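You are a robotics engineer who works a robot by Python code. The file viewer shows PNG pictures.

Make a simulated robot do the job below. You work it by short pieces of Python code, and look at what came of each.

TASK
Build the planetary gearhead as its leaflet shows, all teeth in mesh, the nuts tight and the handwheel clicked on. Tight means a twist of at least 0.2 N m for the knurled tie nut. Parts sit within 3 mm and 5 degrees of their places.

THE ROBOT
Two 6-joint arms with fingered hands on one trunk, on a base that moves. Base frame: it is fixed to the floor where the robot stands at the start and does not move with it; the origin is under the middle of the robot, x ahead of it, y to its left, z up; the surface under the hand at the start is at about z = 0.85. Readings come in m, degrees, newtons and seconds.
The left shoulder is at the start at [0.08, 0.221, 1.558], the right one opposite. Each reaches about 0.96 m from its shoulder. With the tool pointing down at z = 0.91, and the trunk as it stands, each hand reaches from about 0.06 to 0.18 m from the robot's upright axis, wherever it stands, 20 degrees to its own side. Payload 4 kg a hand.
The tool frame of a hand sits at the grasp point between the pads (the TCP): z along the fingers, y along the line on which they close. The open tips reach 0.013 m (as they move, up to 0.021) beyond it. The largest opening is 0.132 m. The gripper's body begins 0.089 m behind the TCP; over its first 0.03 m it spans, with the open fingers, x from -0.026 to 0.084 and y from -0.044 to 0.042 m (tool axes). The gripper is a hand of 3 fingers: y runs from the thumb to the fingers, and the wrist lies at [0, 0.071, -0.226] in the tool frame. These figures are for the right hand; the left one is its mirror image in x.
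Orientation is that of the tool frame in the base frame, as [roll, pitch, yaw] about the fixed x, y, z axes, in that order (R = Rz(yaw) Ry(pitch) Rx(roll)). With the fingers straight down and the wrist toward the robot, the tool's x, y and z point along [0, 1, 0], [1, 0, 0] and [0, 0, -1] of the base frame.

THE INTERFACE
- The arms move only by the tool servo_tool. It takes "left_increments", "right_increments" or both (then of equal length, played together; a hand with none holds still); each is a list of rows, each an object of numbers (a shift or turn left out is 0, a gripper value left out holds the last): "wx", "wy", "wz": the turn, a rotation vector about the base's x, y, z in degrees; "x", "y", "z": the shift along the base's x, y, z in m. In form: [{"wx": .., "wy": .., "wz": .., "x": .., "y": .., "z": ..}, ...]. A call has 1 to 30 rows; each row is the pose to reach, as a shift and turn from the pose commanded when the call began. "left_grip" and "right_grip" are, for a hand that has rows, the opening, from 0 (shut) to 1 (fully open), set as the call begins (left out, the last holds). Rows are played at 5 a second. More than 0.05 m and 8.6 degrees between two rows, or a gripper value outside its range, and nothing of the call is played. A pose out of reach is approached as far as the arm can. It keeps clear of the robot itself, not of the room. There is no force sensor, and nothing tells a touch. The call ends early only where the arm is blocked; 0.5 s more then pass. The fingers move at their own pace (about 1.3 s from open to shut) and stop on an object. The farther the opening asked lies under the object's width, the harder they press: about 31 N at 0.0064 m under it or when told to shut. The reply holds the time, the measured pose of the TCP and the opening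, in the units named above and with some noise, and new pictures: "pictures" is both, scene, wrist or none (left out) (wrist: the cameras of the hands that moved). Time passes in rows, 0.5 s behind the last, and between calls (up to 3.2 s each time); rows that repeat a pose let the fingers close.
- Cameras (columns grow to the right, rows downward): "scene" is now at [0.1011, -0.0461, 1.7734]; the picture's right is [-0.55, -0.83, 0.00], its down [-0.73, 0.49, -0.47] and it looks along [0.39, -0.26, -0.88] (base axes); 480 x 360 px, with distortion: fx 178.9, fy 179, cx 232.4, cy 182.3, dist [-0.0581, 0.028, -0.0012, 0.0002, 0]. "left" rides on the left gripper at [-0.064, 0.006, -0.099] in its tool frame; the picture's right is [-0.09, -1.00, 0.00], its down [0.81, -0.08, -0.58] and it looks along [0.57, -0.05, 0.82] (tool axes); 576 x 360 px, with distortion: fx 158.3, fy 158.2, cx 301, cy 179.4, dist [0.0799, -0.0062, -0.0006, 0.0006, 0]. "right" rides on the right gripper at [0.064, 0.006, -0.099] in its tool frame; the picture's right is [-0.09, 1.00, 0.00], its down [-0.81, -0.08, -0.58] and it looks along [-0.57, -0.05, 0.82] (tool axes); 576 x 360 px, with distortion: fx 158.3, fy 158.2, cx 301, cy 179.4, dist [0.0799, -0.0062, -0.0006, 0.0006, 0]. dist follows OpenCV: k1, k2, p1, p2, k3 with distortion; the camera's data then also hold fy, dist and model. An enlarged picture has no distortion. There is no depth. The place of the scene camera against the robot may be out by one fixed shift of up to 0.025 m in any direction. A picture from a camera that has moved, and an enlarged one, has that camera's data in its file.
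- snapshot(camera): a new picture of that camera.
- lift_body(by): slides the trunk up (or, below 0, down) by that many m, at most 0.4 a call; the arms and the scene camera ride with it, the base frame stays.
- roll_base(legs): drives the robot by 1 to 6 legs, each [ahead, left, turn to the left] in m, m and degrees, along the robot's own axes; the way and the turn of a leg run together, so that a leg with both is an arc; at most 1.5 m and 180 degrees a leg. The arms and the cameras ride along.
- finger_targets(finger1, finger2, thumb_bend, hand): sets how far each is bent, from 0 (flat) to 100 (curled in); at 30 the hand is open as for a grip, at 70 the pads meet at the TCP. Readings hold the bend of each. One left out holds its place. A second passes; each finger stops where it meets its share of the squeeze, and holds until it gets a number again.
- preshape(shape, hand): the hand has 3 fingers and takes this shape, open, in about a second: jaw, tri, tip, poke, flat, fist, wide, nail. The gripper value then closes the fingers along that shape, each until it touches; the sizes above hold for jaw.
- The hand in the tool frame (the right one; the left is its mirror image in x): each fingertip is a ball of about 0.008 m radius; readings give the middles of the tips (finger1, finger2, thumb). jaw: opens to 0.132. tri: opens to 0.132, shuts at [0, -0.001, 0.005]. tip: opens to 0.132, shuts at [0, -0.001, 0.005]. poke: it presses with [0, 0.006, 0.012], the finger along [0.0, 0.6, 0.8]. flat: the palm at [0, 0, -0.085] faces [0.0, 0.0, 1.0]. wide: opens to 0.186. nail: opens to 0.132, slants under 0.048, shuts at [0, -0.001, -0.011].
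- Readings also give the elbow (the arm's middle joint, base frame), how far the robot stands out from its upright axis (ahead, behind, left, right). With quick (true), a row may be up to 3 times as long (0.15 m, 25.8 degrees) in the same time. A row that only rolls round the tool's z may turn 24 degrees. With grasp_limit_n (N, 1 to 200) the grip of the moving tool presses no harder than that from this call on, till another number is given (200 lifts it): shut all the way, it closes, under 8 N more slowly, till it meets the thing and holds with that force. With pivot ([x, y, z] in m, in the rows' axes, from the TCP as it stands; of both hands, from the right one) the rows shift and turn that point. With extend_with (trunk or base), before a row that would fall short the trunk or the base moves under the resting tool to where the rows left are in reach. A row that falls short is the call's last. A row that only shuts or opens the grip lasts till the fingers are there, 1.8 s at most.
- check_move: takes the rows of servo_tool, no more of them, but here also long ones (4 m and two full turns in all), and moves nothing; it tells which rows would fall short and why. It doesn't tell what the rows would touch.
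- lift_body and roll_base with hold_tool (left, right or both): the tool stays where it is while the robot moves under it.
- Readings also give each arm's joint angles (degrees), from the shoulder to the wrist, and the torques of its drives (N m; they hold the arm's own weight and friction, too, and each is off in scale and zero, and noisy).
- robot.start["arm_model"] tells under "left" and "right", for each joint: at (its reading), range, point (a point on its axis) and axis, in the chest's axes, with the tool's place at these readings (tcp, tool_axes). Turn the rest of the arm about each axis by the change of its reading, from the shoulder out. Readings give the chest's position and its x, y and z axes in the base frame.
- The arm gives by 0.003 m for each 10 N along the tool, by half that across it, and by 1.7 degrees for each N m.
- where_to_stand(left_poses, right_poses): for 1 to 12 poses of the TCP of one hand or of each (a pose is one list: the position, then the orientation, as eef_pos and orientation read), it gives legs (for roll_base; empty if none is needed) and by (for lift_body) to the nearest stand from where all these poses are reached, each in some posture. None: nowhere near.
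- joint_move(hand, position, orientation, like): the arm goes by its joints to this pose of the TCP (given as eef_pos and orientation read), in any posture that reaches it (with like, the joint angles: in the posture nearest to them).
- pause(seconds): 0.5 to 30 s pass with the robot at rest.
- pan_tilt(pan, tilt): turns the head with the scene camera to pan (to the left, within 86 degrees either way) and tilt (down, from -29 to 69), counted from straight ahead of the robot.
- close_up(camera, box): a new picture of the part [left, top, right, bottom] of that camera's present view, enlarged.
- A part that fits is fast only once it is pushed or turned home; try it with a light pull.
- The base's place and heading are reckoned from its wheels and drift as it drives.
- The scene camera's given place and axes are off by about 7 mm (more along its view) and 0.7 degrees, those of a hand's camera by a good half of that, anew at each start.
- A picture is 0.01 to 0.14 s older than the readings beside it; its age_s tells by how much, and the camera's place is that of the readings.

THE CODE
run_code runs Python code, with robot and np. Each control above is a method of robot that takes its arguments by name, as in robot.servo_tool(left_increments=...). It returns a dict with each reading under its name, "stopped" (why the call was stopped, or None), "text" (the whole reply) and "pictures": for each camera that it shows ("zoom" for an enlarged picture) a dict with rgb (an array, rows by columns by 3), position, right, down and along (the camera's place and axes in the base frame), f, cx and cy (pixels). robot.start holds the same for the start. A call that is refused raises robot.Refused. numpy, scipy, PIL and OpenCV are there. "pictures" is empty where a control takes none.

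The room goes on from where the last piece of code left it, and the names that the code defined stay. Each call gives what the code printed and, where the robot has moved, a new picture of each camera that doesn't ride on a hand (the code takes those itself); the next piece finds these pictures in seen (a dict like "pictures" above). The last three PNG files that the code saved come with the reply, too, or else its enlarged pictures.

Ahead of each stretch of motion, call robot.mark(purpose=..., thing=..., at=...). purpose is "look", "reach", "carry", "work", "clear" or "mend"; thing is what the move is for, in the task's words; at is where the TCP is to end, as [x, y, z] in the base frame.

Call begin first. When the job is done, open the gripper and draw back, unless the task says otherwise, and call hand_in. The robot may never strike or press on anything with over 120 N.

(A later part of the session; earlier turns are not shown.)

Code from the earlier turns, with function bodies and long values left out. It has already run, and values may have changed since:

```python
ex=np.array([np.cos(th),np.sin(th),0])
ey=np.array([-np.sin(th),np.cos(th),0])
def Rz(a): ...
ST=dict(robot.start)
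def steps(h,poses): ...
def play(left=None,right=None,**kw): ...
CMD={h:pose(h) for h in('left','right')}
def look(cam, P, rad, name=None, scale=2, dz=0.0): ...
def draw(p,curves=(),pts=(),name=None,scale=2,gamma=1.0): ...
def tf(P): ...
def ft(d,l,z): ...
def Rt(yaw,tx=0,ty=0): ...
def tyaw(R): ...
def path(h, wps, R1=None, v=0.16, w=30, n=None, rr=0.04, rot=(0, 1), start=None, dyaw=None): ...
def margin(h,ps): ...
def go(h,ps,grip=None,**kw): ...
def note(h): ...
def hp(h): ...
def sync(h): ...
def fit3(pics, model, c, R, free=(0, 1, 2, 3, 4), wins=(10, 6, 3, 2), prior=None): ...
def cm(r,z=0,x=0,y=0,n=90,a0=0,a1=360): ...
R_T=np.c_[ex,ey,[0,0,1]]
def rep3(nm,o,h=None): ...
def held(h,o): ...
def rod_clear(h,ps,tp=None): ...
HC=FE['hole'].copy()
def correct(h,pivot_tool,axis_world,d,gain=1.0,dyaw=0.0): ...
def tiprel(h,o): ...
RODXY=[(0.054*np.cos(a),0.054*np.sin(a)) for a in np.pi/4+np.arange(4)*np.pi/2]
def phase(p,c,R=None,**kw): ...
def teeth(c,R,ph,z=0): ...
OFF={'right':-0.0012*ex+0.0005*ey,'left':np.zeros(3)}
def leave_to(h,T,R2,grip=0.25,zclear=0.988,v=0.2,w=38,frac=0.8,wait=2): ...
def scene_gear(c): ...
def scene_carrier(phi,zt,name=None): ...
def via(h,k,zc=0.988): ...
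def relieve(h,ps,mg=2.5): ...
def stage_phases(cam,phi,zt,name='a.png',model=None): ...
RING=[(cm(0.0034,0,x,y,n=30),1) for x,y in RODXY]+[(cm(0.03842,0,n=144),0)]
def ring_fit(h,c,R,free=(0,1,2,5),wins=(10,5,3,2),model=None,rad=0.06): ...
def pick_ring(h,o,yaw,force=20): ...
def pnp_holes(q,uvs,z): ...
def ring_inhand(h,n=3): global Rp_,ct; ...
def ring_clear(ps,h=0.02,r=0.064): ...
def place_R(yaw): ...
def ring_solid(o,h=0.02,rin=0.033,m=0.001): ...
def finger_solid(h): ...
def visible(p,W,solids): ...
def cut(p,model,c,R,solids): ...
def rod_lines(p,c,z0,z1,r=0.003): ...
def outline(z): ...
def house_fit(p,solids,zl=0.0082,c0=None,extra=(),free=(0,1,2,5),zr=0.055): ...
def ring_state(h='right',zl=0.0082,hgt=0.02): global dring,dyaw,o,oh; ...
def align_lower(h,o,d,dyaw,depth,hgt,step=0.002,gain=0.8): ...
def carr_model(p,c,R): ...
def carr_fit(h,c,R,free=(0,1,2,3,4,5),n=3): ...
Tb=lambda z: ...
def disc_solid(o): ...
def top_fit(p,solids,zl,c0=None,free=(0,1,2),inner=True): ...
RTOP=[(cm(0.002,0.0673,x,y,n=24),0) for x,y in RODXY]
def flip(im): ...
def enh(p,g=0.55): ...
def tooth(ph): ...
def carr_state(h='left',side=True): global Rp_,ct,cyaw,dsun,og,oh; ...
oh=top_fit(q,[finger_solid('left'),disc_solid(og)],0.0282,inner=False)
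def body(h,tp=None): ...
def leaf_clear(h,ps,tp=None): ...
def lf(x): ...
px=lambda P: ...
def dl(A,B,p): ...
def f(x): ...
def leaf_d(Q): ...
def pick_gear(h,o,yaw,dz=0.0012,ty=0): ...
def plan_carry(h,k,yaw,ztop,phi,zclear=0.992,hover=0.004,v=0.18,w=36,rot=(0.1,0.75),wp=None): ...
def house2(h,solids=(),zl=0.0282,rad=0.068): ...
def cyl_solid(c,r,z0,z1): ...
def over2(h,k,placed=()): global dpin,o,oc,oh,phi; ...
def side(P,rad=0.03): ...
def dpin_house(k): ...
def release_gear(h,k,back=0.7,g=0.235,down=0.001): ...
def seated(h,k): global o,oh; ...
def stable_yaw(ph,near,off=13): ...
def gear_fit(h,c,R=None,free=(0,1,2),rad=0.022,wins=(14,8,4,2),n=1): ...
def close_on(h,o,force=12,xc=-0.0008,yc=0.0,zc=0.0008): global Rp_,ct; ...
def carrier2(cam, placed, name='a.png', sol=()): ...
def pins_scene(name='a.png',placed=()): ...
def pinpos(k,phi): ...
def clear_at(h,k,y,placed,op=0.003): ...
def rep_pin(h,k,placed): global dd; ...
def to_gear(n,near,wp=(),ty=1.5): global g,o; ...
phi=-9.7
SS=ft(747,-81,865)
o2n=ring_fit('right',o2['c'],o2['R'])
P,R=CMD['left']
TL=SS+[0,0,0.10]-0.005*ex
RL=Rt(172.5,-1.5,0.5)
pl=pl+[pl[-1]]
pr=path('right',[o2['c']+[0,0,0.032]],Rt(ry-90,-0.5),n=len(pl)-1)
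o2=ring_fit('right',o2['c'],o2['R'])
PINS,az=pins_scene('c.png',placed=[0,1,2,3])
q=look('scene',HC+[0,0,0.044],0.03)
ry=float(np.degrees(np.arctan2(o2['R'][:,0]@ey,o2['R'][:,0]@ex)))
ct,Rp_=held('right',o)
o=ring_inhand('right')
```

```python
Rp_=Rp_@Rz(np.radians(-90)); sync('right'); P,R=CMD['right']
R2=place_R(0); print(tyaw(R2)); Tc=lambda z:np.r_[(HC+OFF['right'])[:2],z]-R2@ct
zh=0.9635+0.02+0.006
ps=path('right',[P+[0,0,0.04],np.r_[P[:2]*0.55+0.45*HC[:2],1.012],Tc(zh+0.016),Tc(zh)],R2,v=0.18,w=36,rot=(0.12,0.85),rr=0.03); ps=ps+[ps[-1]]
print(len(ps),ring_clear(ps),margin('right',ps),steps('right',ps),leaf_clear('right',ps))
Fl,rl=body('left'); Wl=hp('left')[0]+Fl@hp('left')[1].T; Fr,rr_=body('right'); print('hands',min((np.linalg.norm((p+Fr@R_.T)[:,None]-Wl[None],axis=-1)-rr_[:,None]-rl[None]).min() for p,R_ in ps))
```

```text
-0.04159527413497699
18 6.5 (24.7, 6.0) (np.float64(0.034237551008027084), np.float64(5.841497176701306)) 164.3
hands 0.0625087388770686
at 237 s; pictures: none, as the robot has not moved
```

```python
robot.mark(purpose='carry',thing='second ring gear',at=[float(x) for x in Tc(HC[2]+0.0482)])
go('right',ps)
def ring_state2(h='right',hgt=0.02,zl=0.0282):
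    global o,oh,dring,dyaw
    o=ring_inhand(h,n=1); sol=[ring_solid(o),finger_solid(h),cyl_solid(HC,0.038,0.028,0.048)]; q=look(h,HC+[0,0,0.03],0.072); c=HC+OFF[h]
    M=outline(zl)+rod_lines(q,c,zl+0.003,0.056)+RTOP+outline(0.0082)[:0]; M=cut(q,M,c,R_T,sol)
    M+=cut(q,[(cm(r_,0.047,*(0.024*np.array([np.cos(np.radians(phi+90*k)),np.sin(np.radians(phi+90*k))])+[0.0008,0.0001]),n=40),0) for k in range(4) for r_ in (0.0092,)],c,R_T,sol[:2])
    oh=fit3([q],M,c,R_T,free=(0,1,2,5),wins=(10,6,3,2)); rep3('house',oh)
    bot=o['c']-hgt*o['R'][:,2]; dring=oh['c']+[0,0,0.0668]-bot; dyaw=np.degrees(np.arctan2(oh['R'][:,0]@ey,oh['R'][:,0]@ex)-np.arctan2(o['R'][:,0]@ey,o['R'][:,0]@ex))
    print('ring bottom - rod tops',(-tf(dring)),'yaw to turn %.2f'%dyaw,'hand-house',tf(hp(h)[0])-tf(oh['c']),'cmd',tf(CMD[h][0]),ST[h+'_joint torques'])
    draw(q,oh['curves']+o['curves'],name='a.png',gamma=0.7)
ring_state2(); q=look('scene',HC+[0,0,0.06],0.06,'b.png',2)
```

```text
rows 18 margin (24.7, 6.0) step [0.034 5.841]
right t 240.9 pos [ 0.4907 -0.4058  0.9853] ori [178.9, 0.4, -19.3] err mm [-1.4  1.1  0. ] deg [ 0.01  0.17 -0.26] open 0.0768
ring [596.57, -226.55, 990.5] tilt(d,l) [ 4.21 -5.24] yaw -0.85 n 87/264 rms 0.37 | in tool [ 0.7   2.78 -4.91] axis [3.85 6.26]
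tip r 45.9 z -4.4; tip r 47.6 z -5.6; tip r 49.6 z -13.0; 
house [596.54, -224.28, 895.74] tilt(d,l) [0. 0.] yaw 0.10 n 211/266 rms 0.36
ring bottom - rod tops [-1.44 -0.45  8.11] yaw to turn 0.95 hand-house [-0.69  0.42 89.81] cmd [ 597.73 -224.54  985.27] [-0.42, 9.44, -1.0, 9.11, 0.69, 0.38, -0.13]
at 241 s; pictures: scene, a.png, b.png
```

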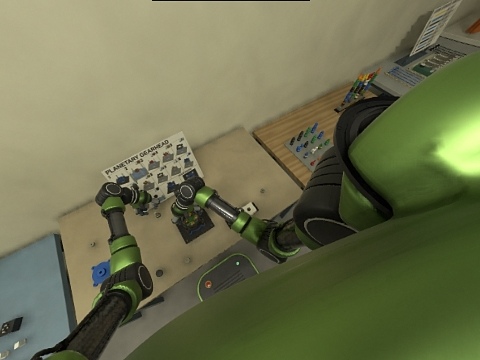

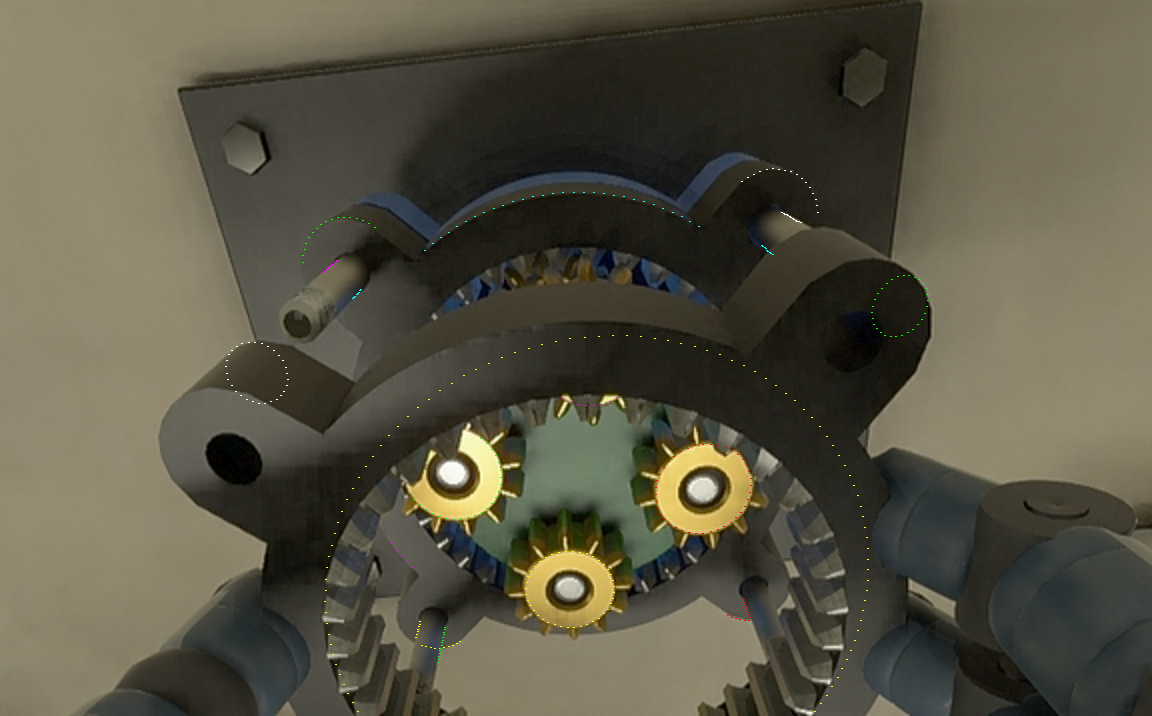

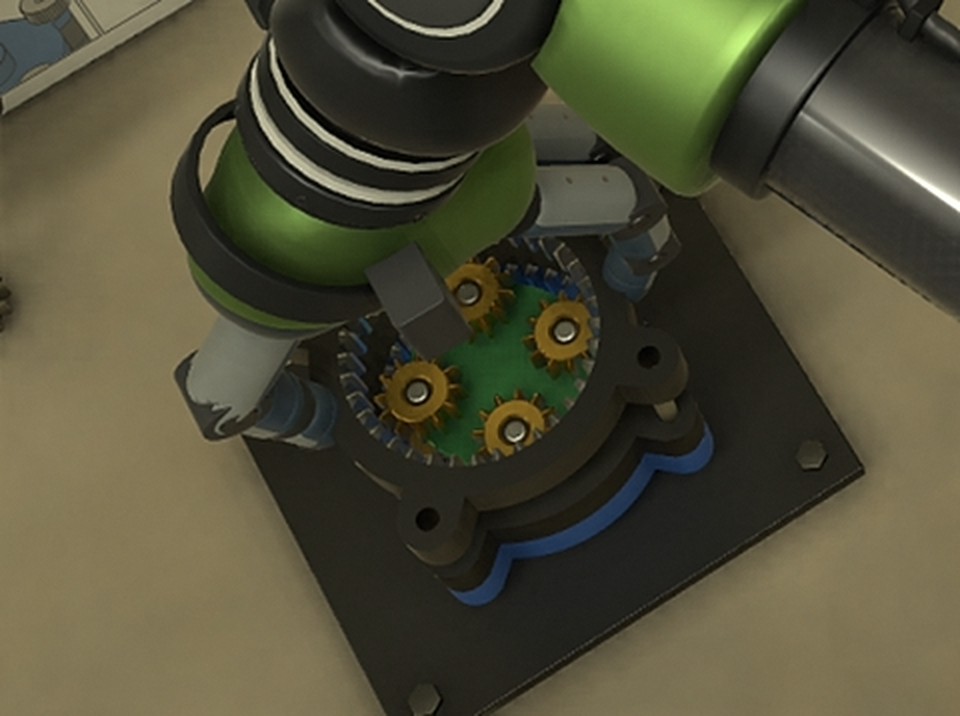

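```python
P,R=hp('right'); q=look('right',P+[0,0,0.004],0.07); best=None; rng=np.random.default_rng(1)
R0=place_R(0); Rr0=R@R0.T@R_T if False else R_T
for dx in (-0.008,-0.004,0):
    for dy in (-0.003,0,0.003,0.006):
        for da in (-8,-4,0,4,8):
            try: f=fit3([q],RING,P+[0,0,0.003]+dx*ex+dy*ey,Rz(np.radians(da))@R_T,free=(0,1,2,5),wins=(16,8,4,2))
            except Exception: continue
            if best is None or f['n']>best['n']: best=f
o=fit3([q],RING,best['c'],best['R'],free=(0,1,2,3,4,5),wins=(6,3,2)); rep3('ring',o,'right'); ct,Rp_=held('right',o); print(ST['right_fingertips'])
ring_state2()
```

```text
ring [590.41, -223.52, 988.45] tilt(d,l) [-1.36 -0.  ] yaw 5.01 n 240/264 rms 0.22 | in tool [-5.46 -0.26 -2.87] axis [-1.75  1.06]
[[0.0119, 0.0464, 0.0051], [-0.0123, 0.0479, 0.0048], [0.0006, -0.0479, 0.0026]]
ring [590.38, -223.59, 988.53] tilt(d,l) [-1.33 -0.02] yaw 5.00 n 240/264 rms 0.23 | in tool [-5.49 -0.19 -2.94] axis [-1.72  1.07]
tip r 49.8 z -7.7; tip r 48.7 z -6.6; tip r 48.0 z -6.6; 
house [596.54, -224.25, 895.77] tilt(d,l) [0. 0.] yaw 0.12 n 239/283 rms 0.32
ring bottom - rod tops [-5.7   0.67  5.96] yaw to turn -4.89 hand-house [-0.69  0.39 89.78] cmd [ 597.73 -224.54  985.27] [-0.42, 9.44, -1.0, 9.11, 0.69, 0.38, -0.13]
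at 241 s; pictures: a.png
```

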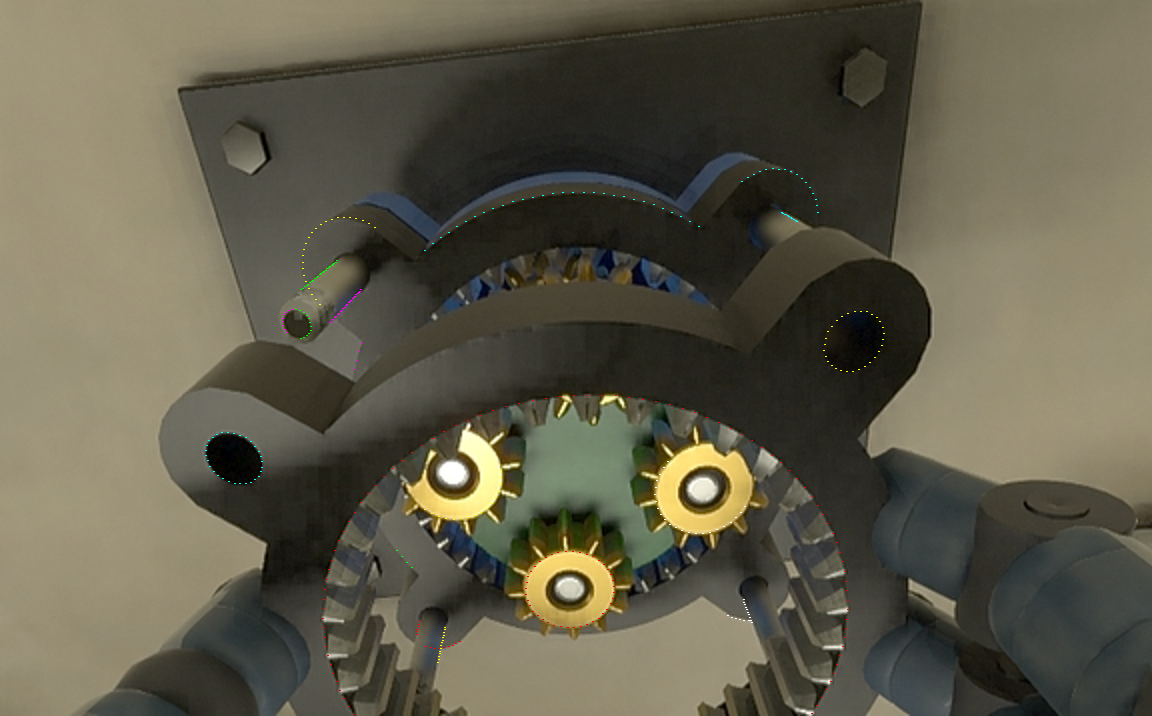

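```python
piv=ct-0.02*Rp_[:,2]; P1,R1=correct('right',piv,o['R'][:,2],np.r_[dring[:2]*0.92,0],dyaw=dyaw)
ps=path('right',[P1+[0,0,-0.003]],R1,n=3); go('right',ps+[ps[-1]]); ring_state2()
```

```text
rows 4 margin (33.1, 1.8) step [0.003 2.252]
right t 242.0 pos [ 0.4972 -0.4093  0.9818] ori [179.1, 1.8, -24.2] err mm [ 0.2  0.4 -0.4] deg [ 0.25  0.14 -0.27] open 0.0768
ring [597.65, -224.5, 984.83] tilt(d,l) [-0.02 -0.18] yaw 0.19 n 238/264 rms 0.23 | in tool [-5.49 -0.23 -2.88] axis [-1.75  1.05]
tip r 49.8 z -7.7; tip r 48.8 z -6.6; tip r 47.9 z -6.5; 
house [596.38, -224.25, 895.11] tilt(d,l) [0. 0.] yaw 0.05 n 163/196 rms 0.35
ring bottom - rod tops [ 1.28 -0.19  2.93] yaw to turn -0.14 hand-house [ 6.62 -1.01 86.68] cmd [ 603.33 -225.61  982.15] [0.41, 9.71, -1.23, 9.18, 0.66, 0.35, -0.17]
at 242 s; pictures: scene, a.png
```

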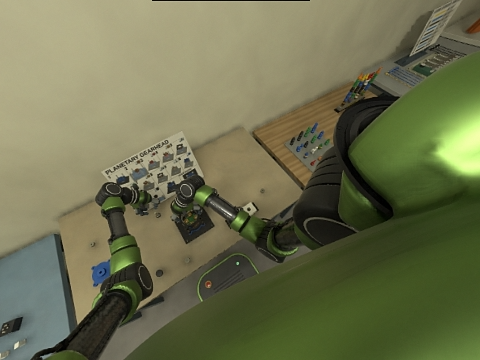

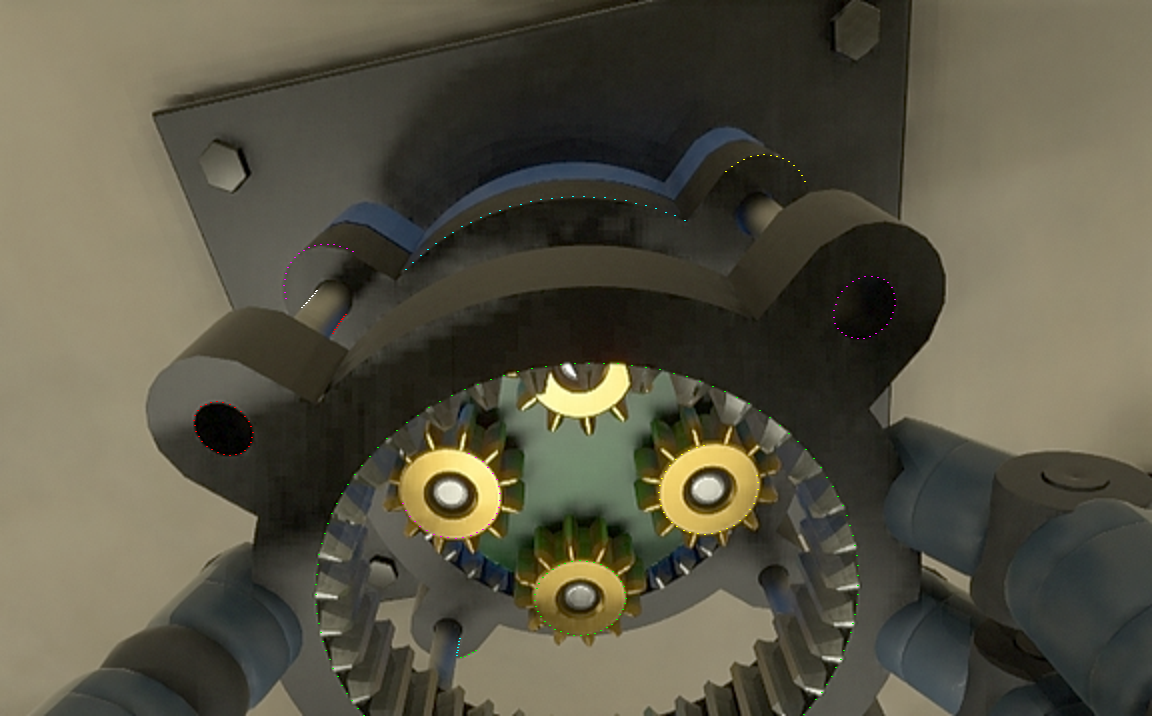

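```python
align_lower('right',o,dring,dyaw*0.5,0.002,0.02,gain=0.6); ring_state2()
```

```text
rows 3 margin (34.6, 0.6) step [0.001 0.198]
right t 243.6 pos [ 0.4955 -0.4096  0.9793] ori [179.0, 1.9, -24.1] err mm [-0.8 -0.3 -0.9] deg [ 0.37  0.19 -0.1 ] open 0.0768
ring [596.58, -225.24, 983.12] tilt(d,l) [ 0.07 -0.18] yaw 0.19 n 243/264 rms 0.26 | in tool [-5.51 -0.21 -2.91] axis [-1.75  1.07]
tip r 49.8 z -7.7; tip r 48.7 z -6.6; tip r 47.9 z -6.6; 
house [595.96, -224.45, 895.67] tilt(d,l) [0. 0.] yaw 0.04 n 166/197 rms 0.34
ring bottom - rod tops [ 0.59 -0.73  0.65] yaw to turn -0.15 hand-house [ 5.99 -1.53 84.37] cmd [ 602.57 -225.45  980.15] [-0.24, 8.64, -1.12, 9.18, 0.66, 0.38, -0.17]
at 244 s; pictures: scene, a.png
```

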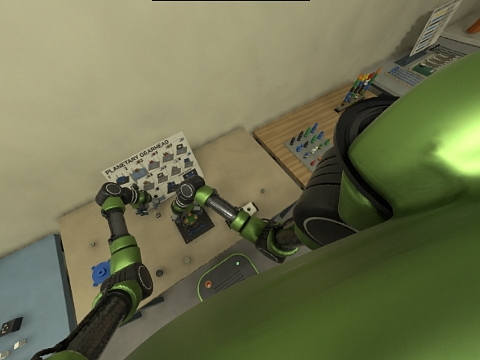

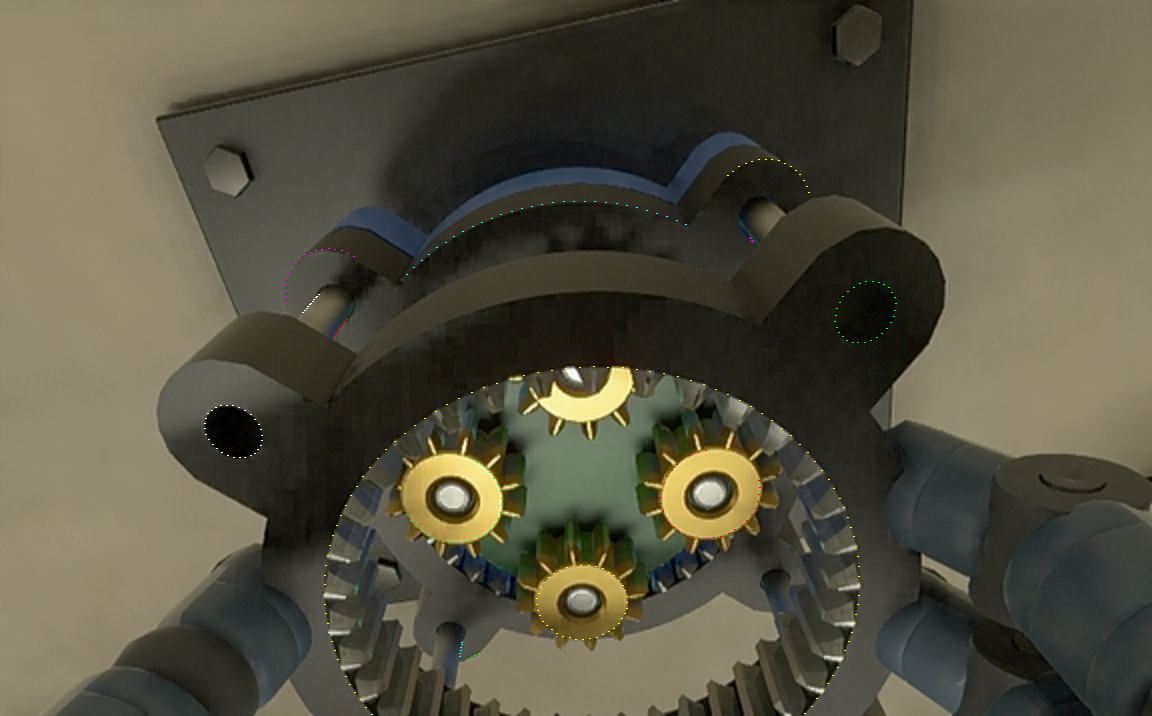

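```python
align_lower('right',o,dring,0,0.0045,0.02,gain=0.6,step=0.0016); ring_state2()
```

```text
rows 4 margin (35.0, 0.6) step [0.002 0.196]
right t 244.7 pos [ 0.496 -0.407  0.977] ori [178.7, 2.0, -24.1] err mm [-0.1  1.8  1.3] deg [ 0.33  0.41 -0.09] open 0.0768
ring [595.73, -223.07, 980.75] tilt(d,l) [-1.91  0.3 ] yaw 0.22 n 241/264 rms 0.24 | in tool [-5.81  0.02 -2.91] axis [-3.93  1.14]
tip r 49.6 z -8.3; tip r 48.5 z -6.3; tip r 48.2 z -6.9; 
house [596.15, -223.68, 895.52] tilt(d,l) [0. 0.] yaw 0.10 n 169/191 rms 0.36
ring bottom - rod tops [ 0.25  0.51 -1.56] yaw to turn -0.11 hand-house [5.270e+00 7.000e-02 8.212e+01] cmd [ 602.19 -224.95  975.66] [-0.26, 9.52, -0.77, 7.91, 0.69, 0.69, -0.22]
at 245 s; pictures: scene, a.png
```

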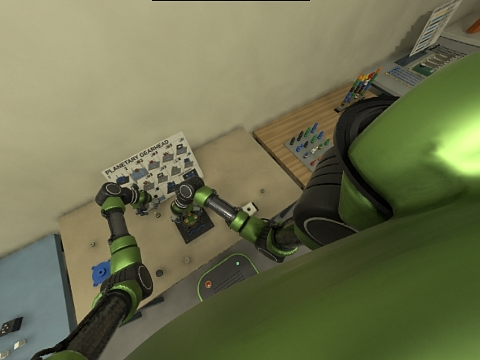

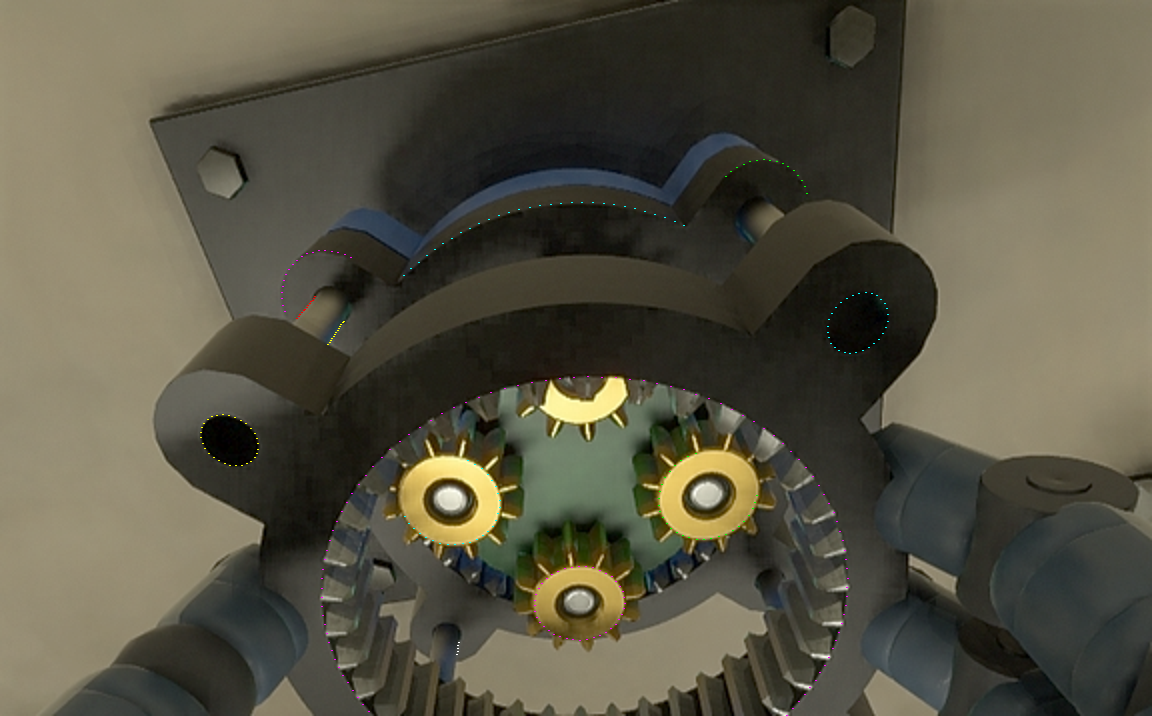

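```python
P,R=CMD['right']; T=(P+np.r_[dring[:2],0]*0.9+[0,0,0.0004],R)
go('right',[T,T]); ring_state2()
```

```text
rows 2 margin (35.4, 1.1) step [0.001 0.   ]
right t 245.1 pos [ 0.496  -0.4069  0.9767] ori [178.9, 1.8, -24.2] err mm [0.2 2.2 0.6] deg [ 0.43  0.15 -0.2 ] open 0.0767
ring [595.61, -223.12, 980.48] tilt(d,l) [-2.45  0.19] yaw 0.21 n 241/264 rms 0.24 | in tool [-5.89  0.17 -2.92] axis [-4.34  1.16]
tip r 49.5 z -8.4; tip r 48.4 z -6.2; tip r 48.3 z -7.0; 
house [596.14, -223.58, 895.63] tilt(d,l) [0. 0.] yaw 0.10 n 162/187 rms 0.35
ring bottom - rod tops [ 0.33  0.4  -1.93] yaw to turn -0.11 hand-house [5.240e+00 5.000e-02 8.174e+01] cmd [ 601.97 -225.41  976.06] [-0.03, 9.29, -1.09, 8.24, 0.59, 0.73, -0.23]
at 245 s; pictures: scene, a.png
```

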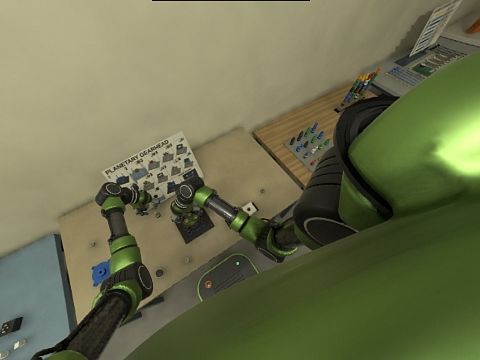

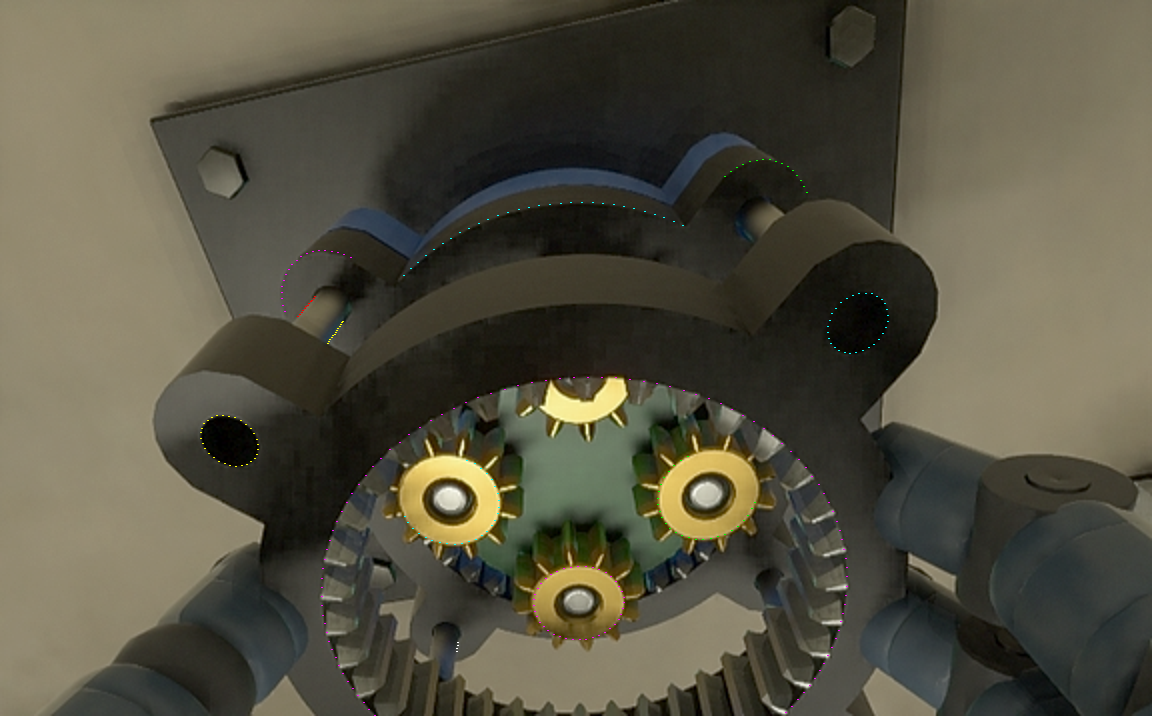

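```python
q=look('left',HC+[0,0,0.07],0.075); flip(draw(enh(q,0.6))).save('b.png')
q=look('scene',HC+[0,0,0.07],0.06,'c.png',2)
q=look('right',HC+0.038*ex+[0,0,0.07],0.05); draw(enh(q,0.5),[o['c']+cm(0.0034,-0.02,x,y)@o['R'].T for x,y in RODXY]+[oh['c']+cm(0.003,0.066,x,y)@oh['R'].T for x,y in RODXY],name='a.png')
for x,y in RODXY: print(np.round([x,y],3),tf(o['c']+o['R']@[x,y,-0.02])-tf(oh['c']+oh['R']@[x,y,0.0668]))
```

```text
[0.038 0.038] [ 0.22  0.48 -0.43]
[-0.038  0.038] [ 0.29  0.33 -3.7 ]
[-0.038 -0.038] [ 0.43  0.32 -3.44]
[ 0.038 -0.038] [ 0.36  0.47 -0.17]
at 245 s; pictures: b.png, c.png, a.png
```

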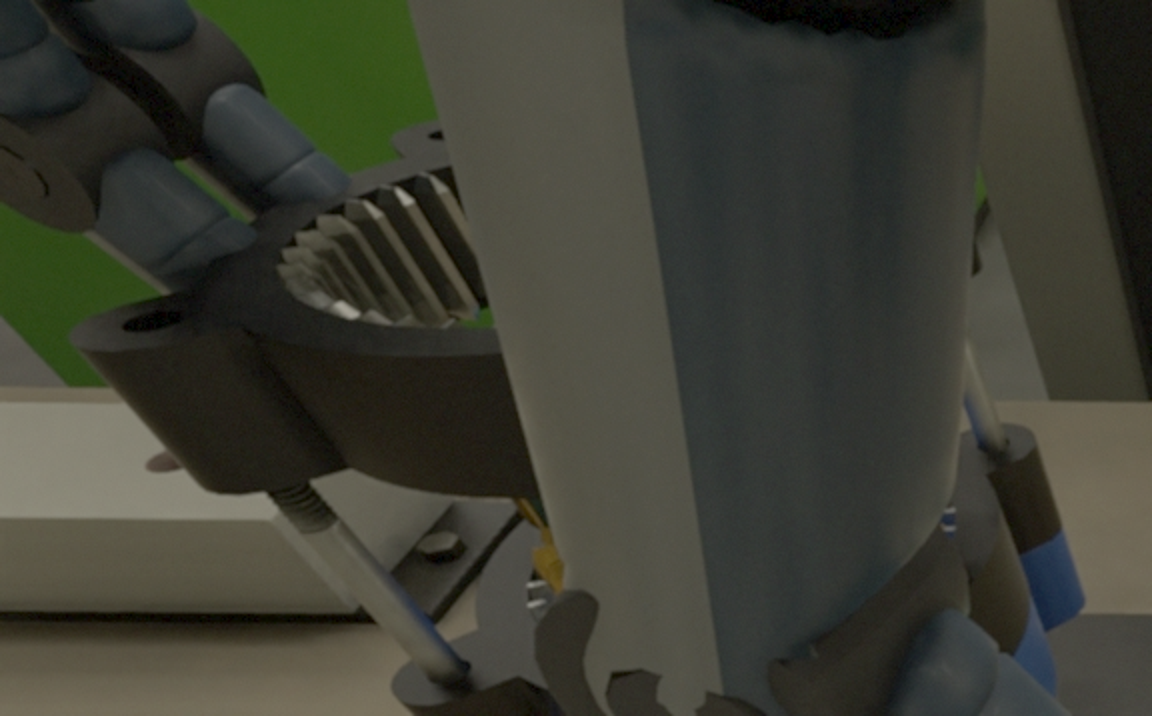

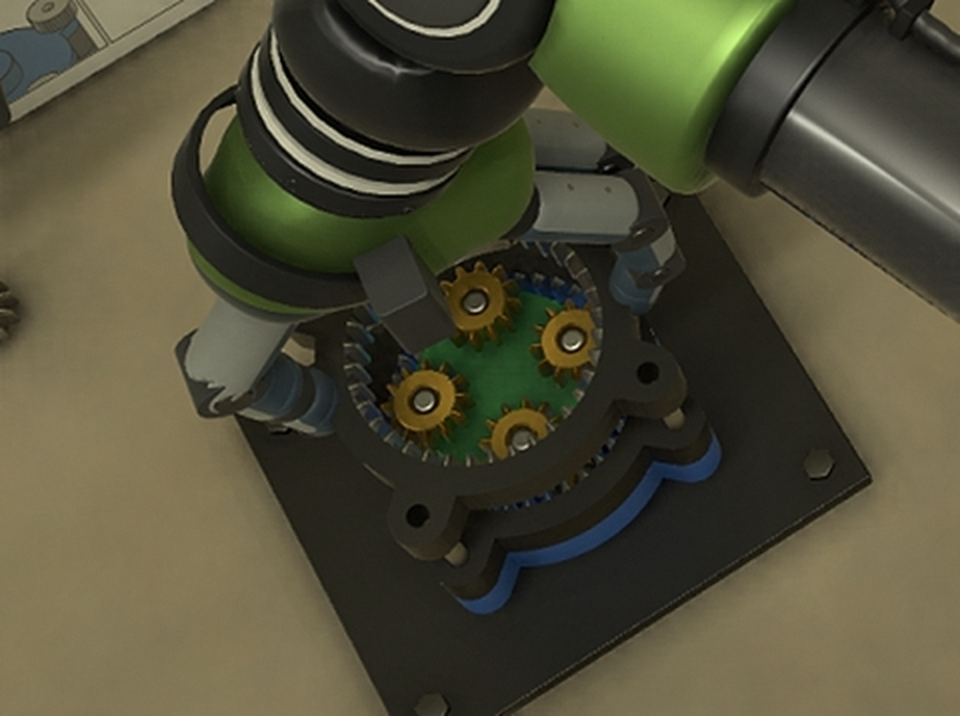

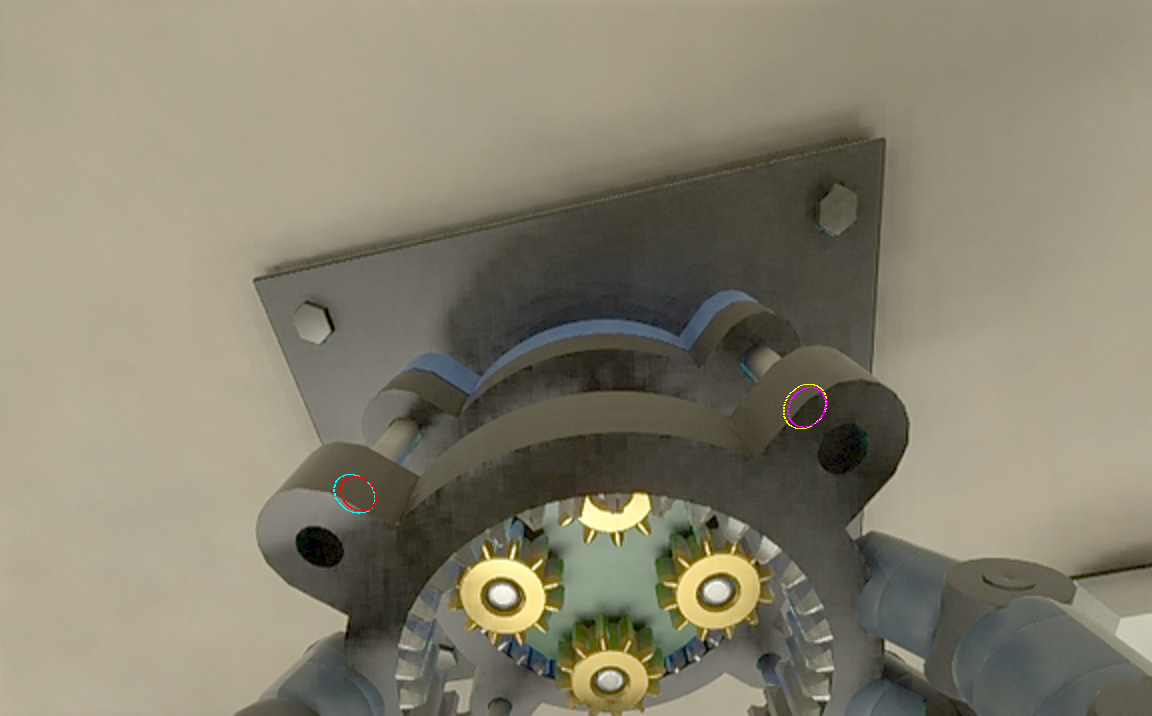

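```python
piv=ct-0.02*Rp_[:,2]; P1,R1=correct('right',piv,o['R'][:,2],-0.0009*ey-0.0003*ex,gain=0.6,dyaw=-0.15)
P,R=CMD['right']; T0=(P-0.0009*ey-0.0003*ex+[0,0,0.0005],R)
go('right',[T0,(P1,R1),(P1,R1)]); ring_state2()
for x,y in RODXY: print(np.round([x,y],3),tf(o['c']+o['R']@[x,y,-0.02])-tf(oh['c']+oh['R']@[x,y,0.0668]))
```

```text
rows 3 margin (34.3, 1.0) step [1.000e-03 1.484e+00]
right t 246.1 pos [ 0.4959 -0.4092  0.978 ] ori [178.4, 3.2, -24.4] err mm [0.3 0.9 2.1] deg [-0.04  0.28 -0.23] open 0.0768
ring [596.43, -224.86, 980.68] tilt(d,l) [0.88 0.36] yaw -0.04 n 242/264 rms 0.26 | in tool [-5.58 -0.01 -2.88] axis [-2.33  1.1 ]
tip r 49.6 z -7.8; tip r 48.5 z -6.5; tip r 48.1 z -6.6; 
house [596.46, -224.23, 896.69] tilt(d,l) [0. 0.] yaw -0.02 n 164/191 rms 0.37
ring bottom - rod tops [-0.34 -0.76 -2.8 ] yaw to turn 0.02 hand-house [ 5.35 -1.22 80.81] cmd [ 602.1  -226.36  975.93] [-0.95, 9.77, -1.08, 8.69, 0.48, 0.07, -0.01]
[0.038 0.038] [-0.34 -0.77 -3.63]
[-0.038  0.038] [-0.33 -0.75 -2.46]
[-0.038 -0.038] [-0.35 -0.74 -1.98]
[ 0.038 -0.038] [-0.36 -0.78 -3.15]
at 246 s; pictures: scene, a.png
```

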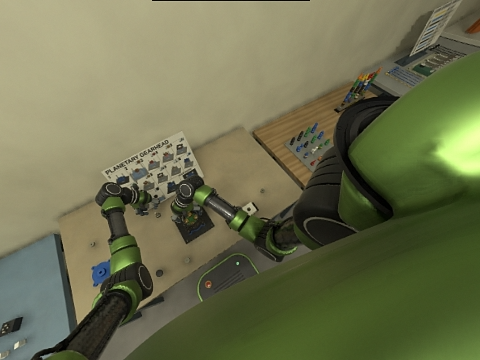

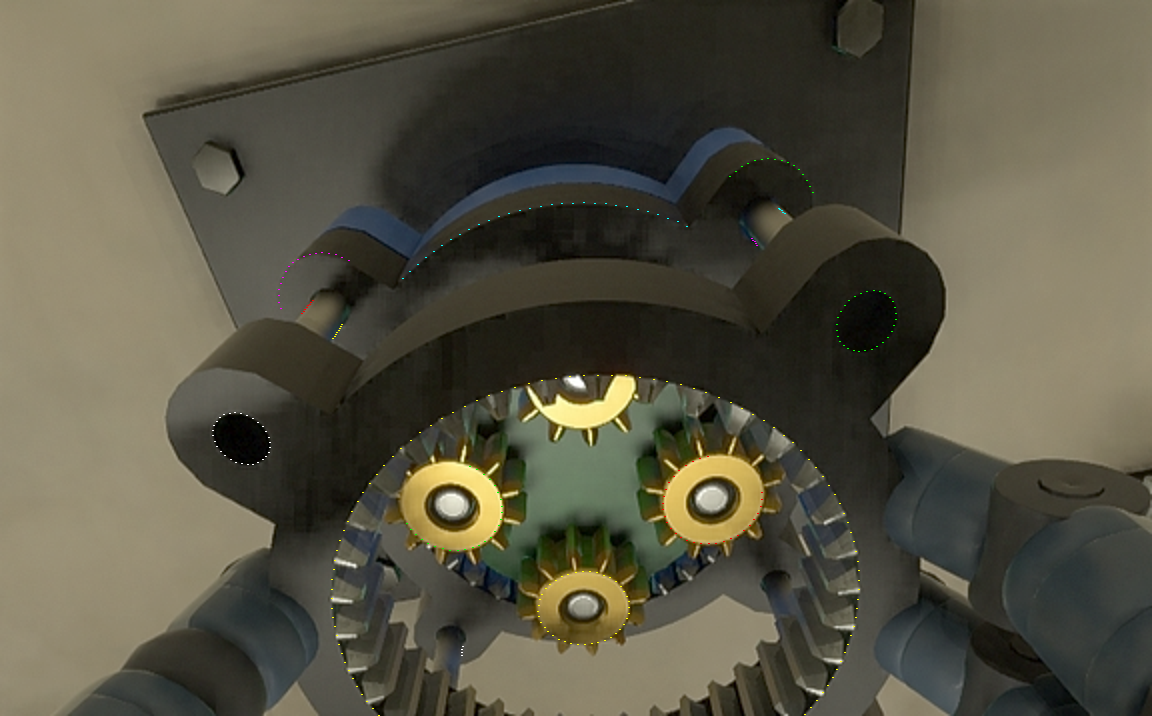

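```python
piv=ct-0.01*Rp_[:,2]; P1,R1=correct('right',piv,o['R'][:,2],0.0004*ey,gain=0.7)
go('right',[(P1+[0,0,-z],R1) for z in (0.001,0.004,0.007,0.0105,0.0135)]); ring_state2()
```

```text
rows 5 margin (35.1, 1.4) step [0.003 0.665]
right t 247.5 pos [ 0.4966 -0.4099  0.9633] ori [178.7, 2.6, -24.2] err mm [ 0.9 -0.2  0.8] deg [-0.05  0.27 -0.05] open 0.0768
ring [596.92, -224.98, 966.14] tilt(d,l) [0.28 0.16] yaw 0.15 n 219/264 rms 0.25 | in tool [-5.65  0.01 -2.78] axis [-2.3   1.06]
tip r 49.6 z -7.7; tip r 48.5 z -6.4; tip r 48.2 z -6.5; 
house [596.61, -224.69, 895.57] tilt(d,l) [0. 0.] yaw 0.15 n 159/176 rms 0.33
ring bottom - rod tops [  0.22  -0.35 -16.23] yaw to turn 0.00 hand-house [ 5.8  -0.85 67.54] cmd [ 602.03 -225.99  962.49] [0.2, 9.32, -1.08, 9.05, 0.67, 0.38, -0.16]
at 247 s; pictures: scene, a.png
```

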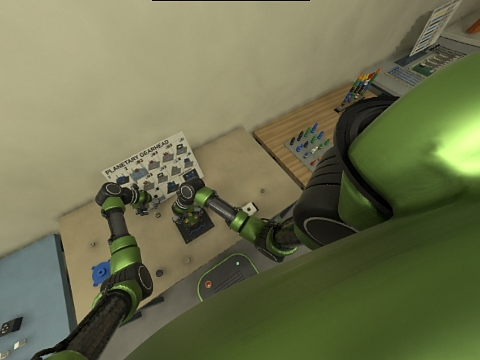

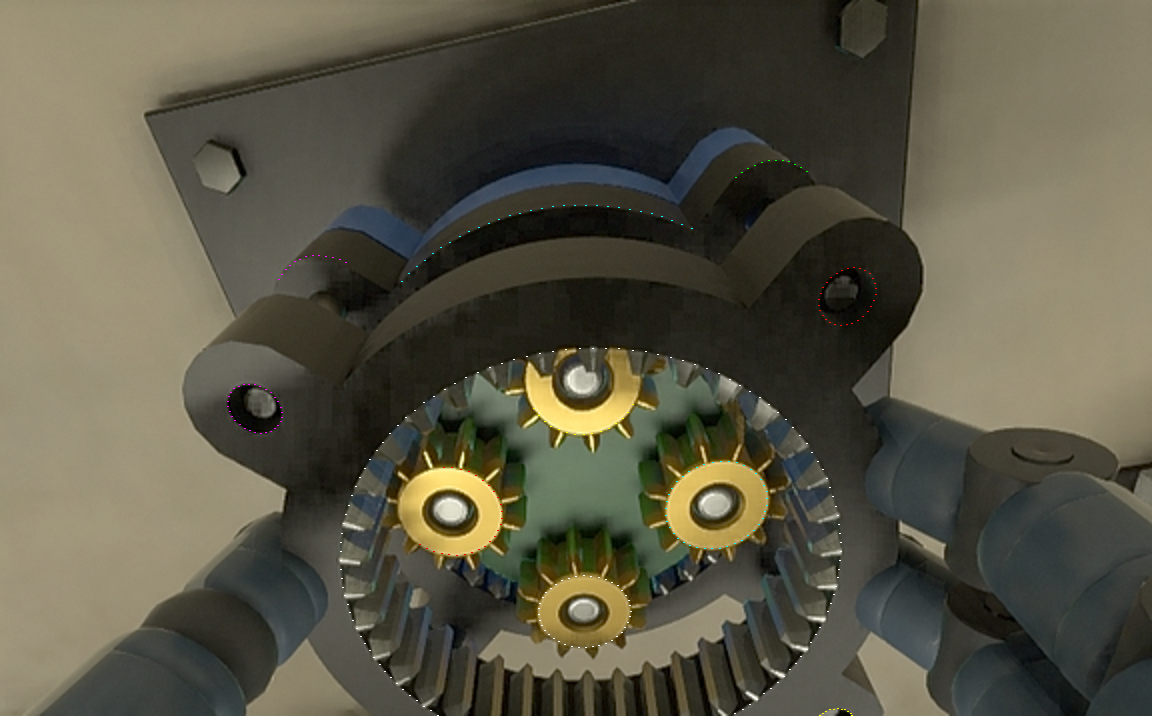

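```python
P,R=CMD['right']
go('right',[(P+[0,0,-z],R) for z in (0.002,0.004,0.0055,0.007,0.0085,0.0095)]); ring_state2()
```

```text
rows 6 margin (37.1, 1.2) step [0.002 0.   ]
right t 248.8 pos [ 0.4969 -0.409   0.9531] ori [178.7, 2.6, -24.4] err mm [1.2 0.7 0.1] deg [-0.05  0.27 -0.25] open 0.0768
ring [597.25, -224.1, 956.51] tilt(d,l) [0.29 0.17] yaw 0.01 n 181/264 rms 0.33 | in tool [-5.71 -0.   -2.77] axis [-2.31  1.05]
tip r 49.7 z -7.7; tip r 48.5 z -6.4; tip r 48.2 z -6.5; 
house [596.58, -224.01, 895.35] tilt(d,l) [0. 0.] yaw -0.01 n 173/223 rms 0.40
ring bottom - rod tops [  0.57  -0.14 -25.64] yaw to turn -0.02 hand-house [ 6.22 -0.66 58.14] cmd [ 602.03 -225.99  952.99] [0.69, 9.22, -1.26, 9.01, 0.63, 0.49, -0.21]
at 249 s; pictures: scene, a.png
```

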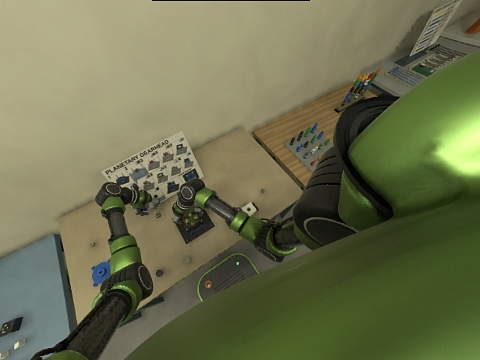

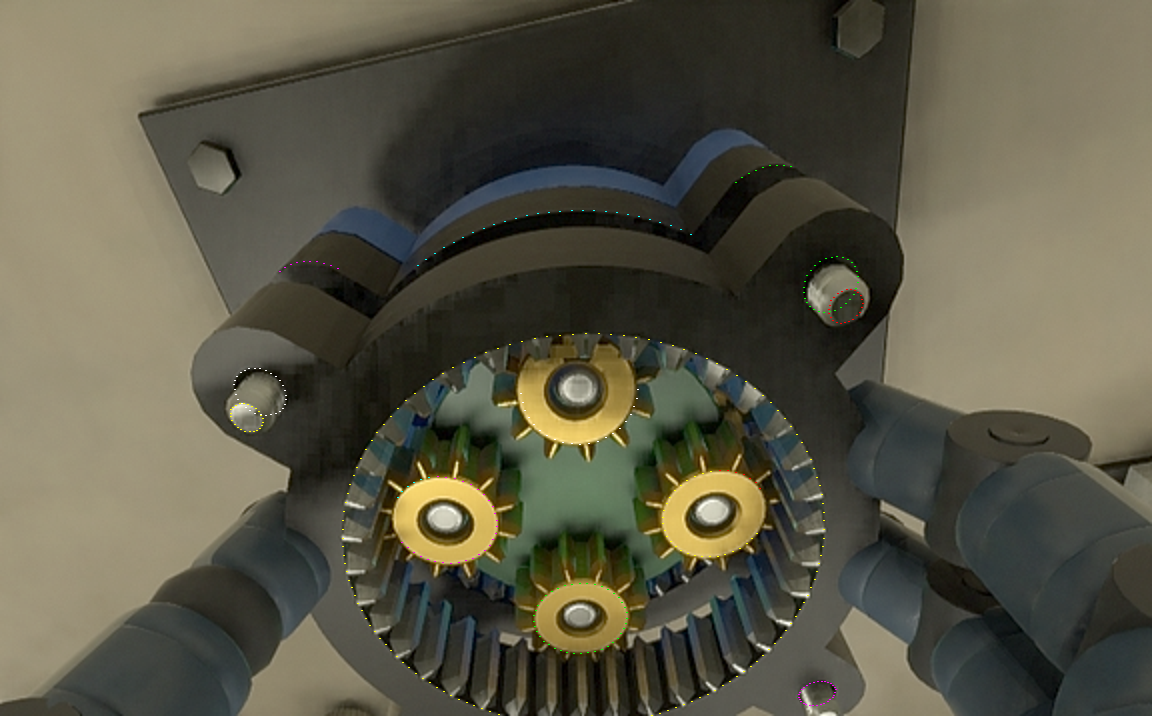

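```python
P,R=CMD['right']; P=P-0.0003*ex
go('right',[(P+[0,0,-z],R) for z in (0.003,0.0065,0.0095,0.012,0.0133)])
o=ring_inhand('right',n=1); q=look('right',HC+[0,0,0.045],0.07); oh=top_fit(q,[finger_solid('right')],0.0482); rep3('house',oh); print(tf(hp('right')[0])-tf(oh['c']),tf(o['c'])-tf(oh['c']),ST['right_joint torques'])
draw(q,oh['curves'],name='a.png',gamma=0.7); q=look('left',HC+[0,0,0.04],0.075); flip(draw(enh(q,0.6))).save('b.png')
```

```text
rows 5 margin (38.5, 1.4) step [0.003 0.   ]
right t 250.1 pos [ 0.4965 -0.4092  0.9402] ori [178.8, 2.5, -24.2] err mm [1.1 0.4 0.5] deg [ 0.    0.14 -0.05] open 0.0768
ring [596.71, -224.69, 943.65] tilt(d,l) [-0.21  0.  ] yaw 0.19 n 182/264 rms 0.31 | in tool [-5.73  0.04 -2.76] axis [-2.71  1.21]
tip r 49.6 z -7.7; tip r 48.5 z -6.2; tip r 48.2 z -6.7; 
house [596.75, -224.63, 895.33] tilt(d,l) [0. 0.] yaw 0.00 n 375/576 rms 0.35
[ 5.54 -0.59 45.31] [-4.000e-02 -6.000e-02  4.832e+01] [0.2, 8.03, -1.15, 7.71, 0.58, 0.25, -0.14]
at 250 s; pictures: scene, a.png, b.png
```

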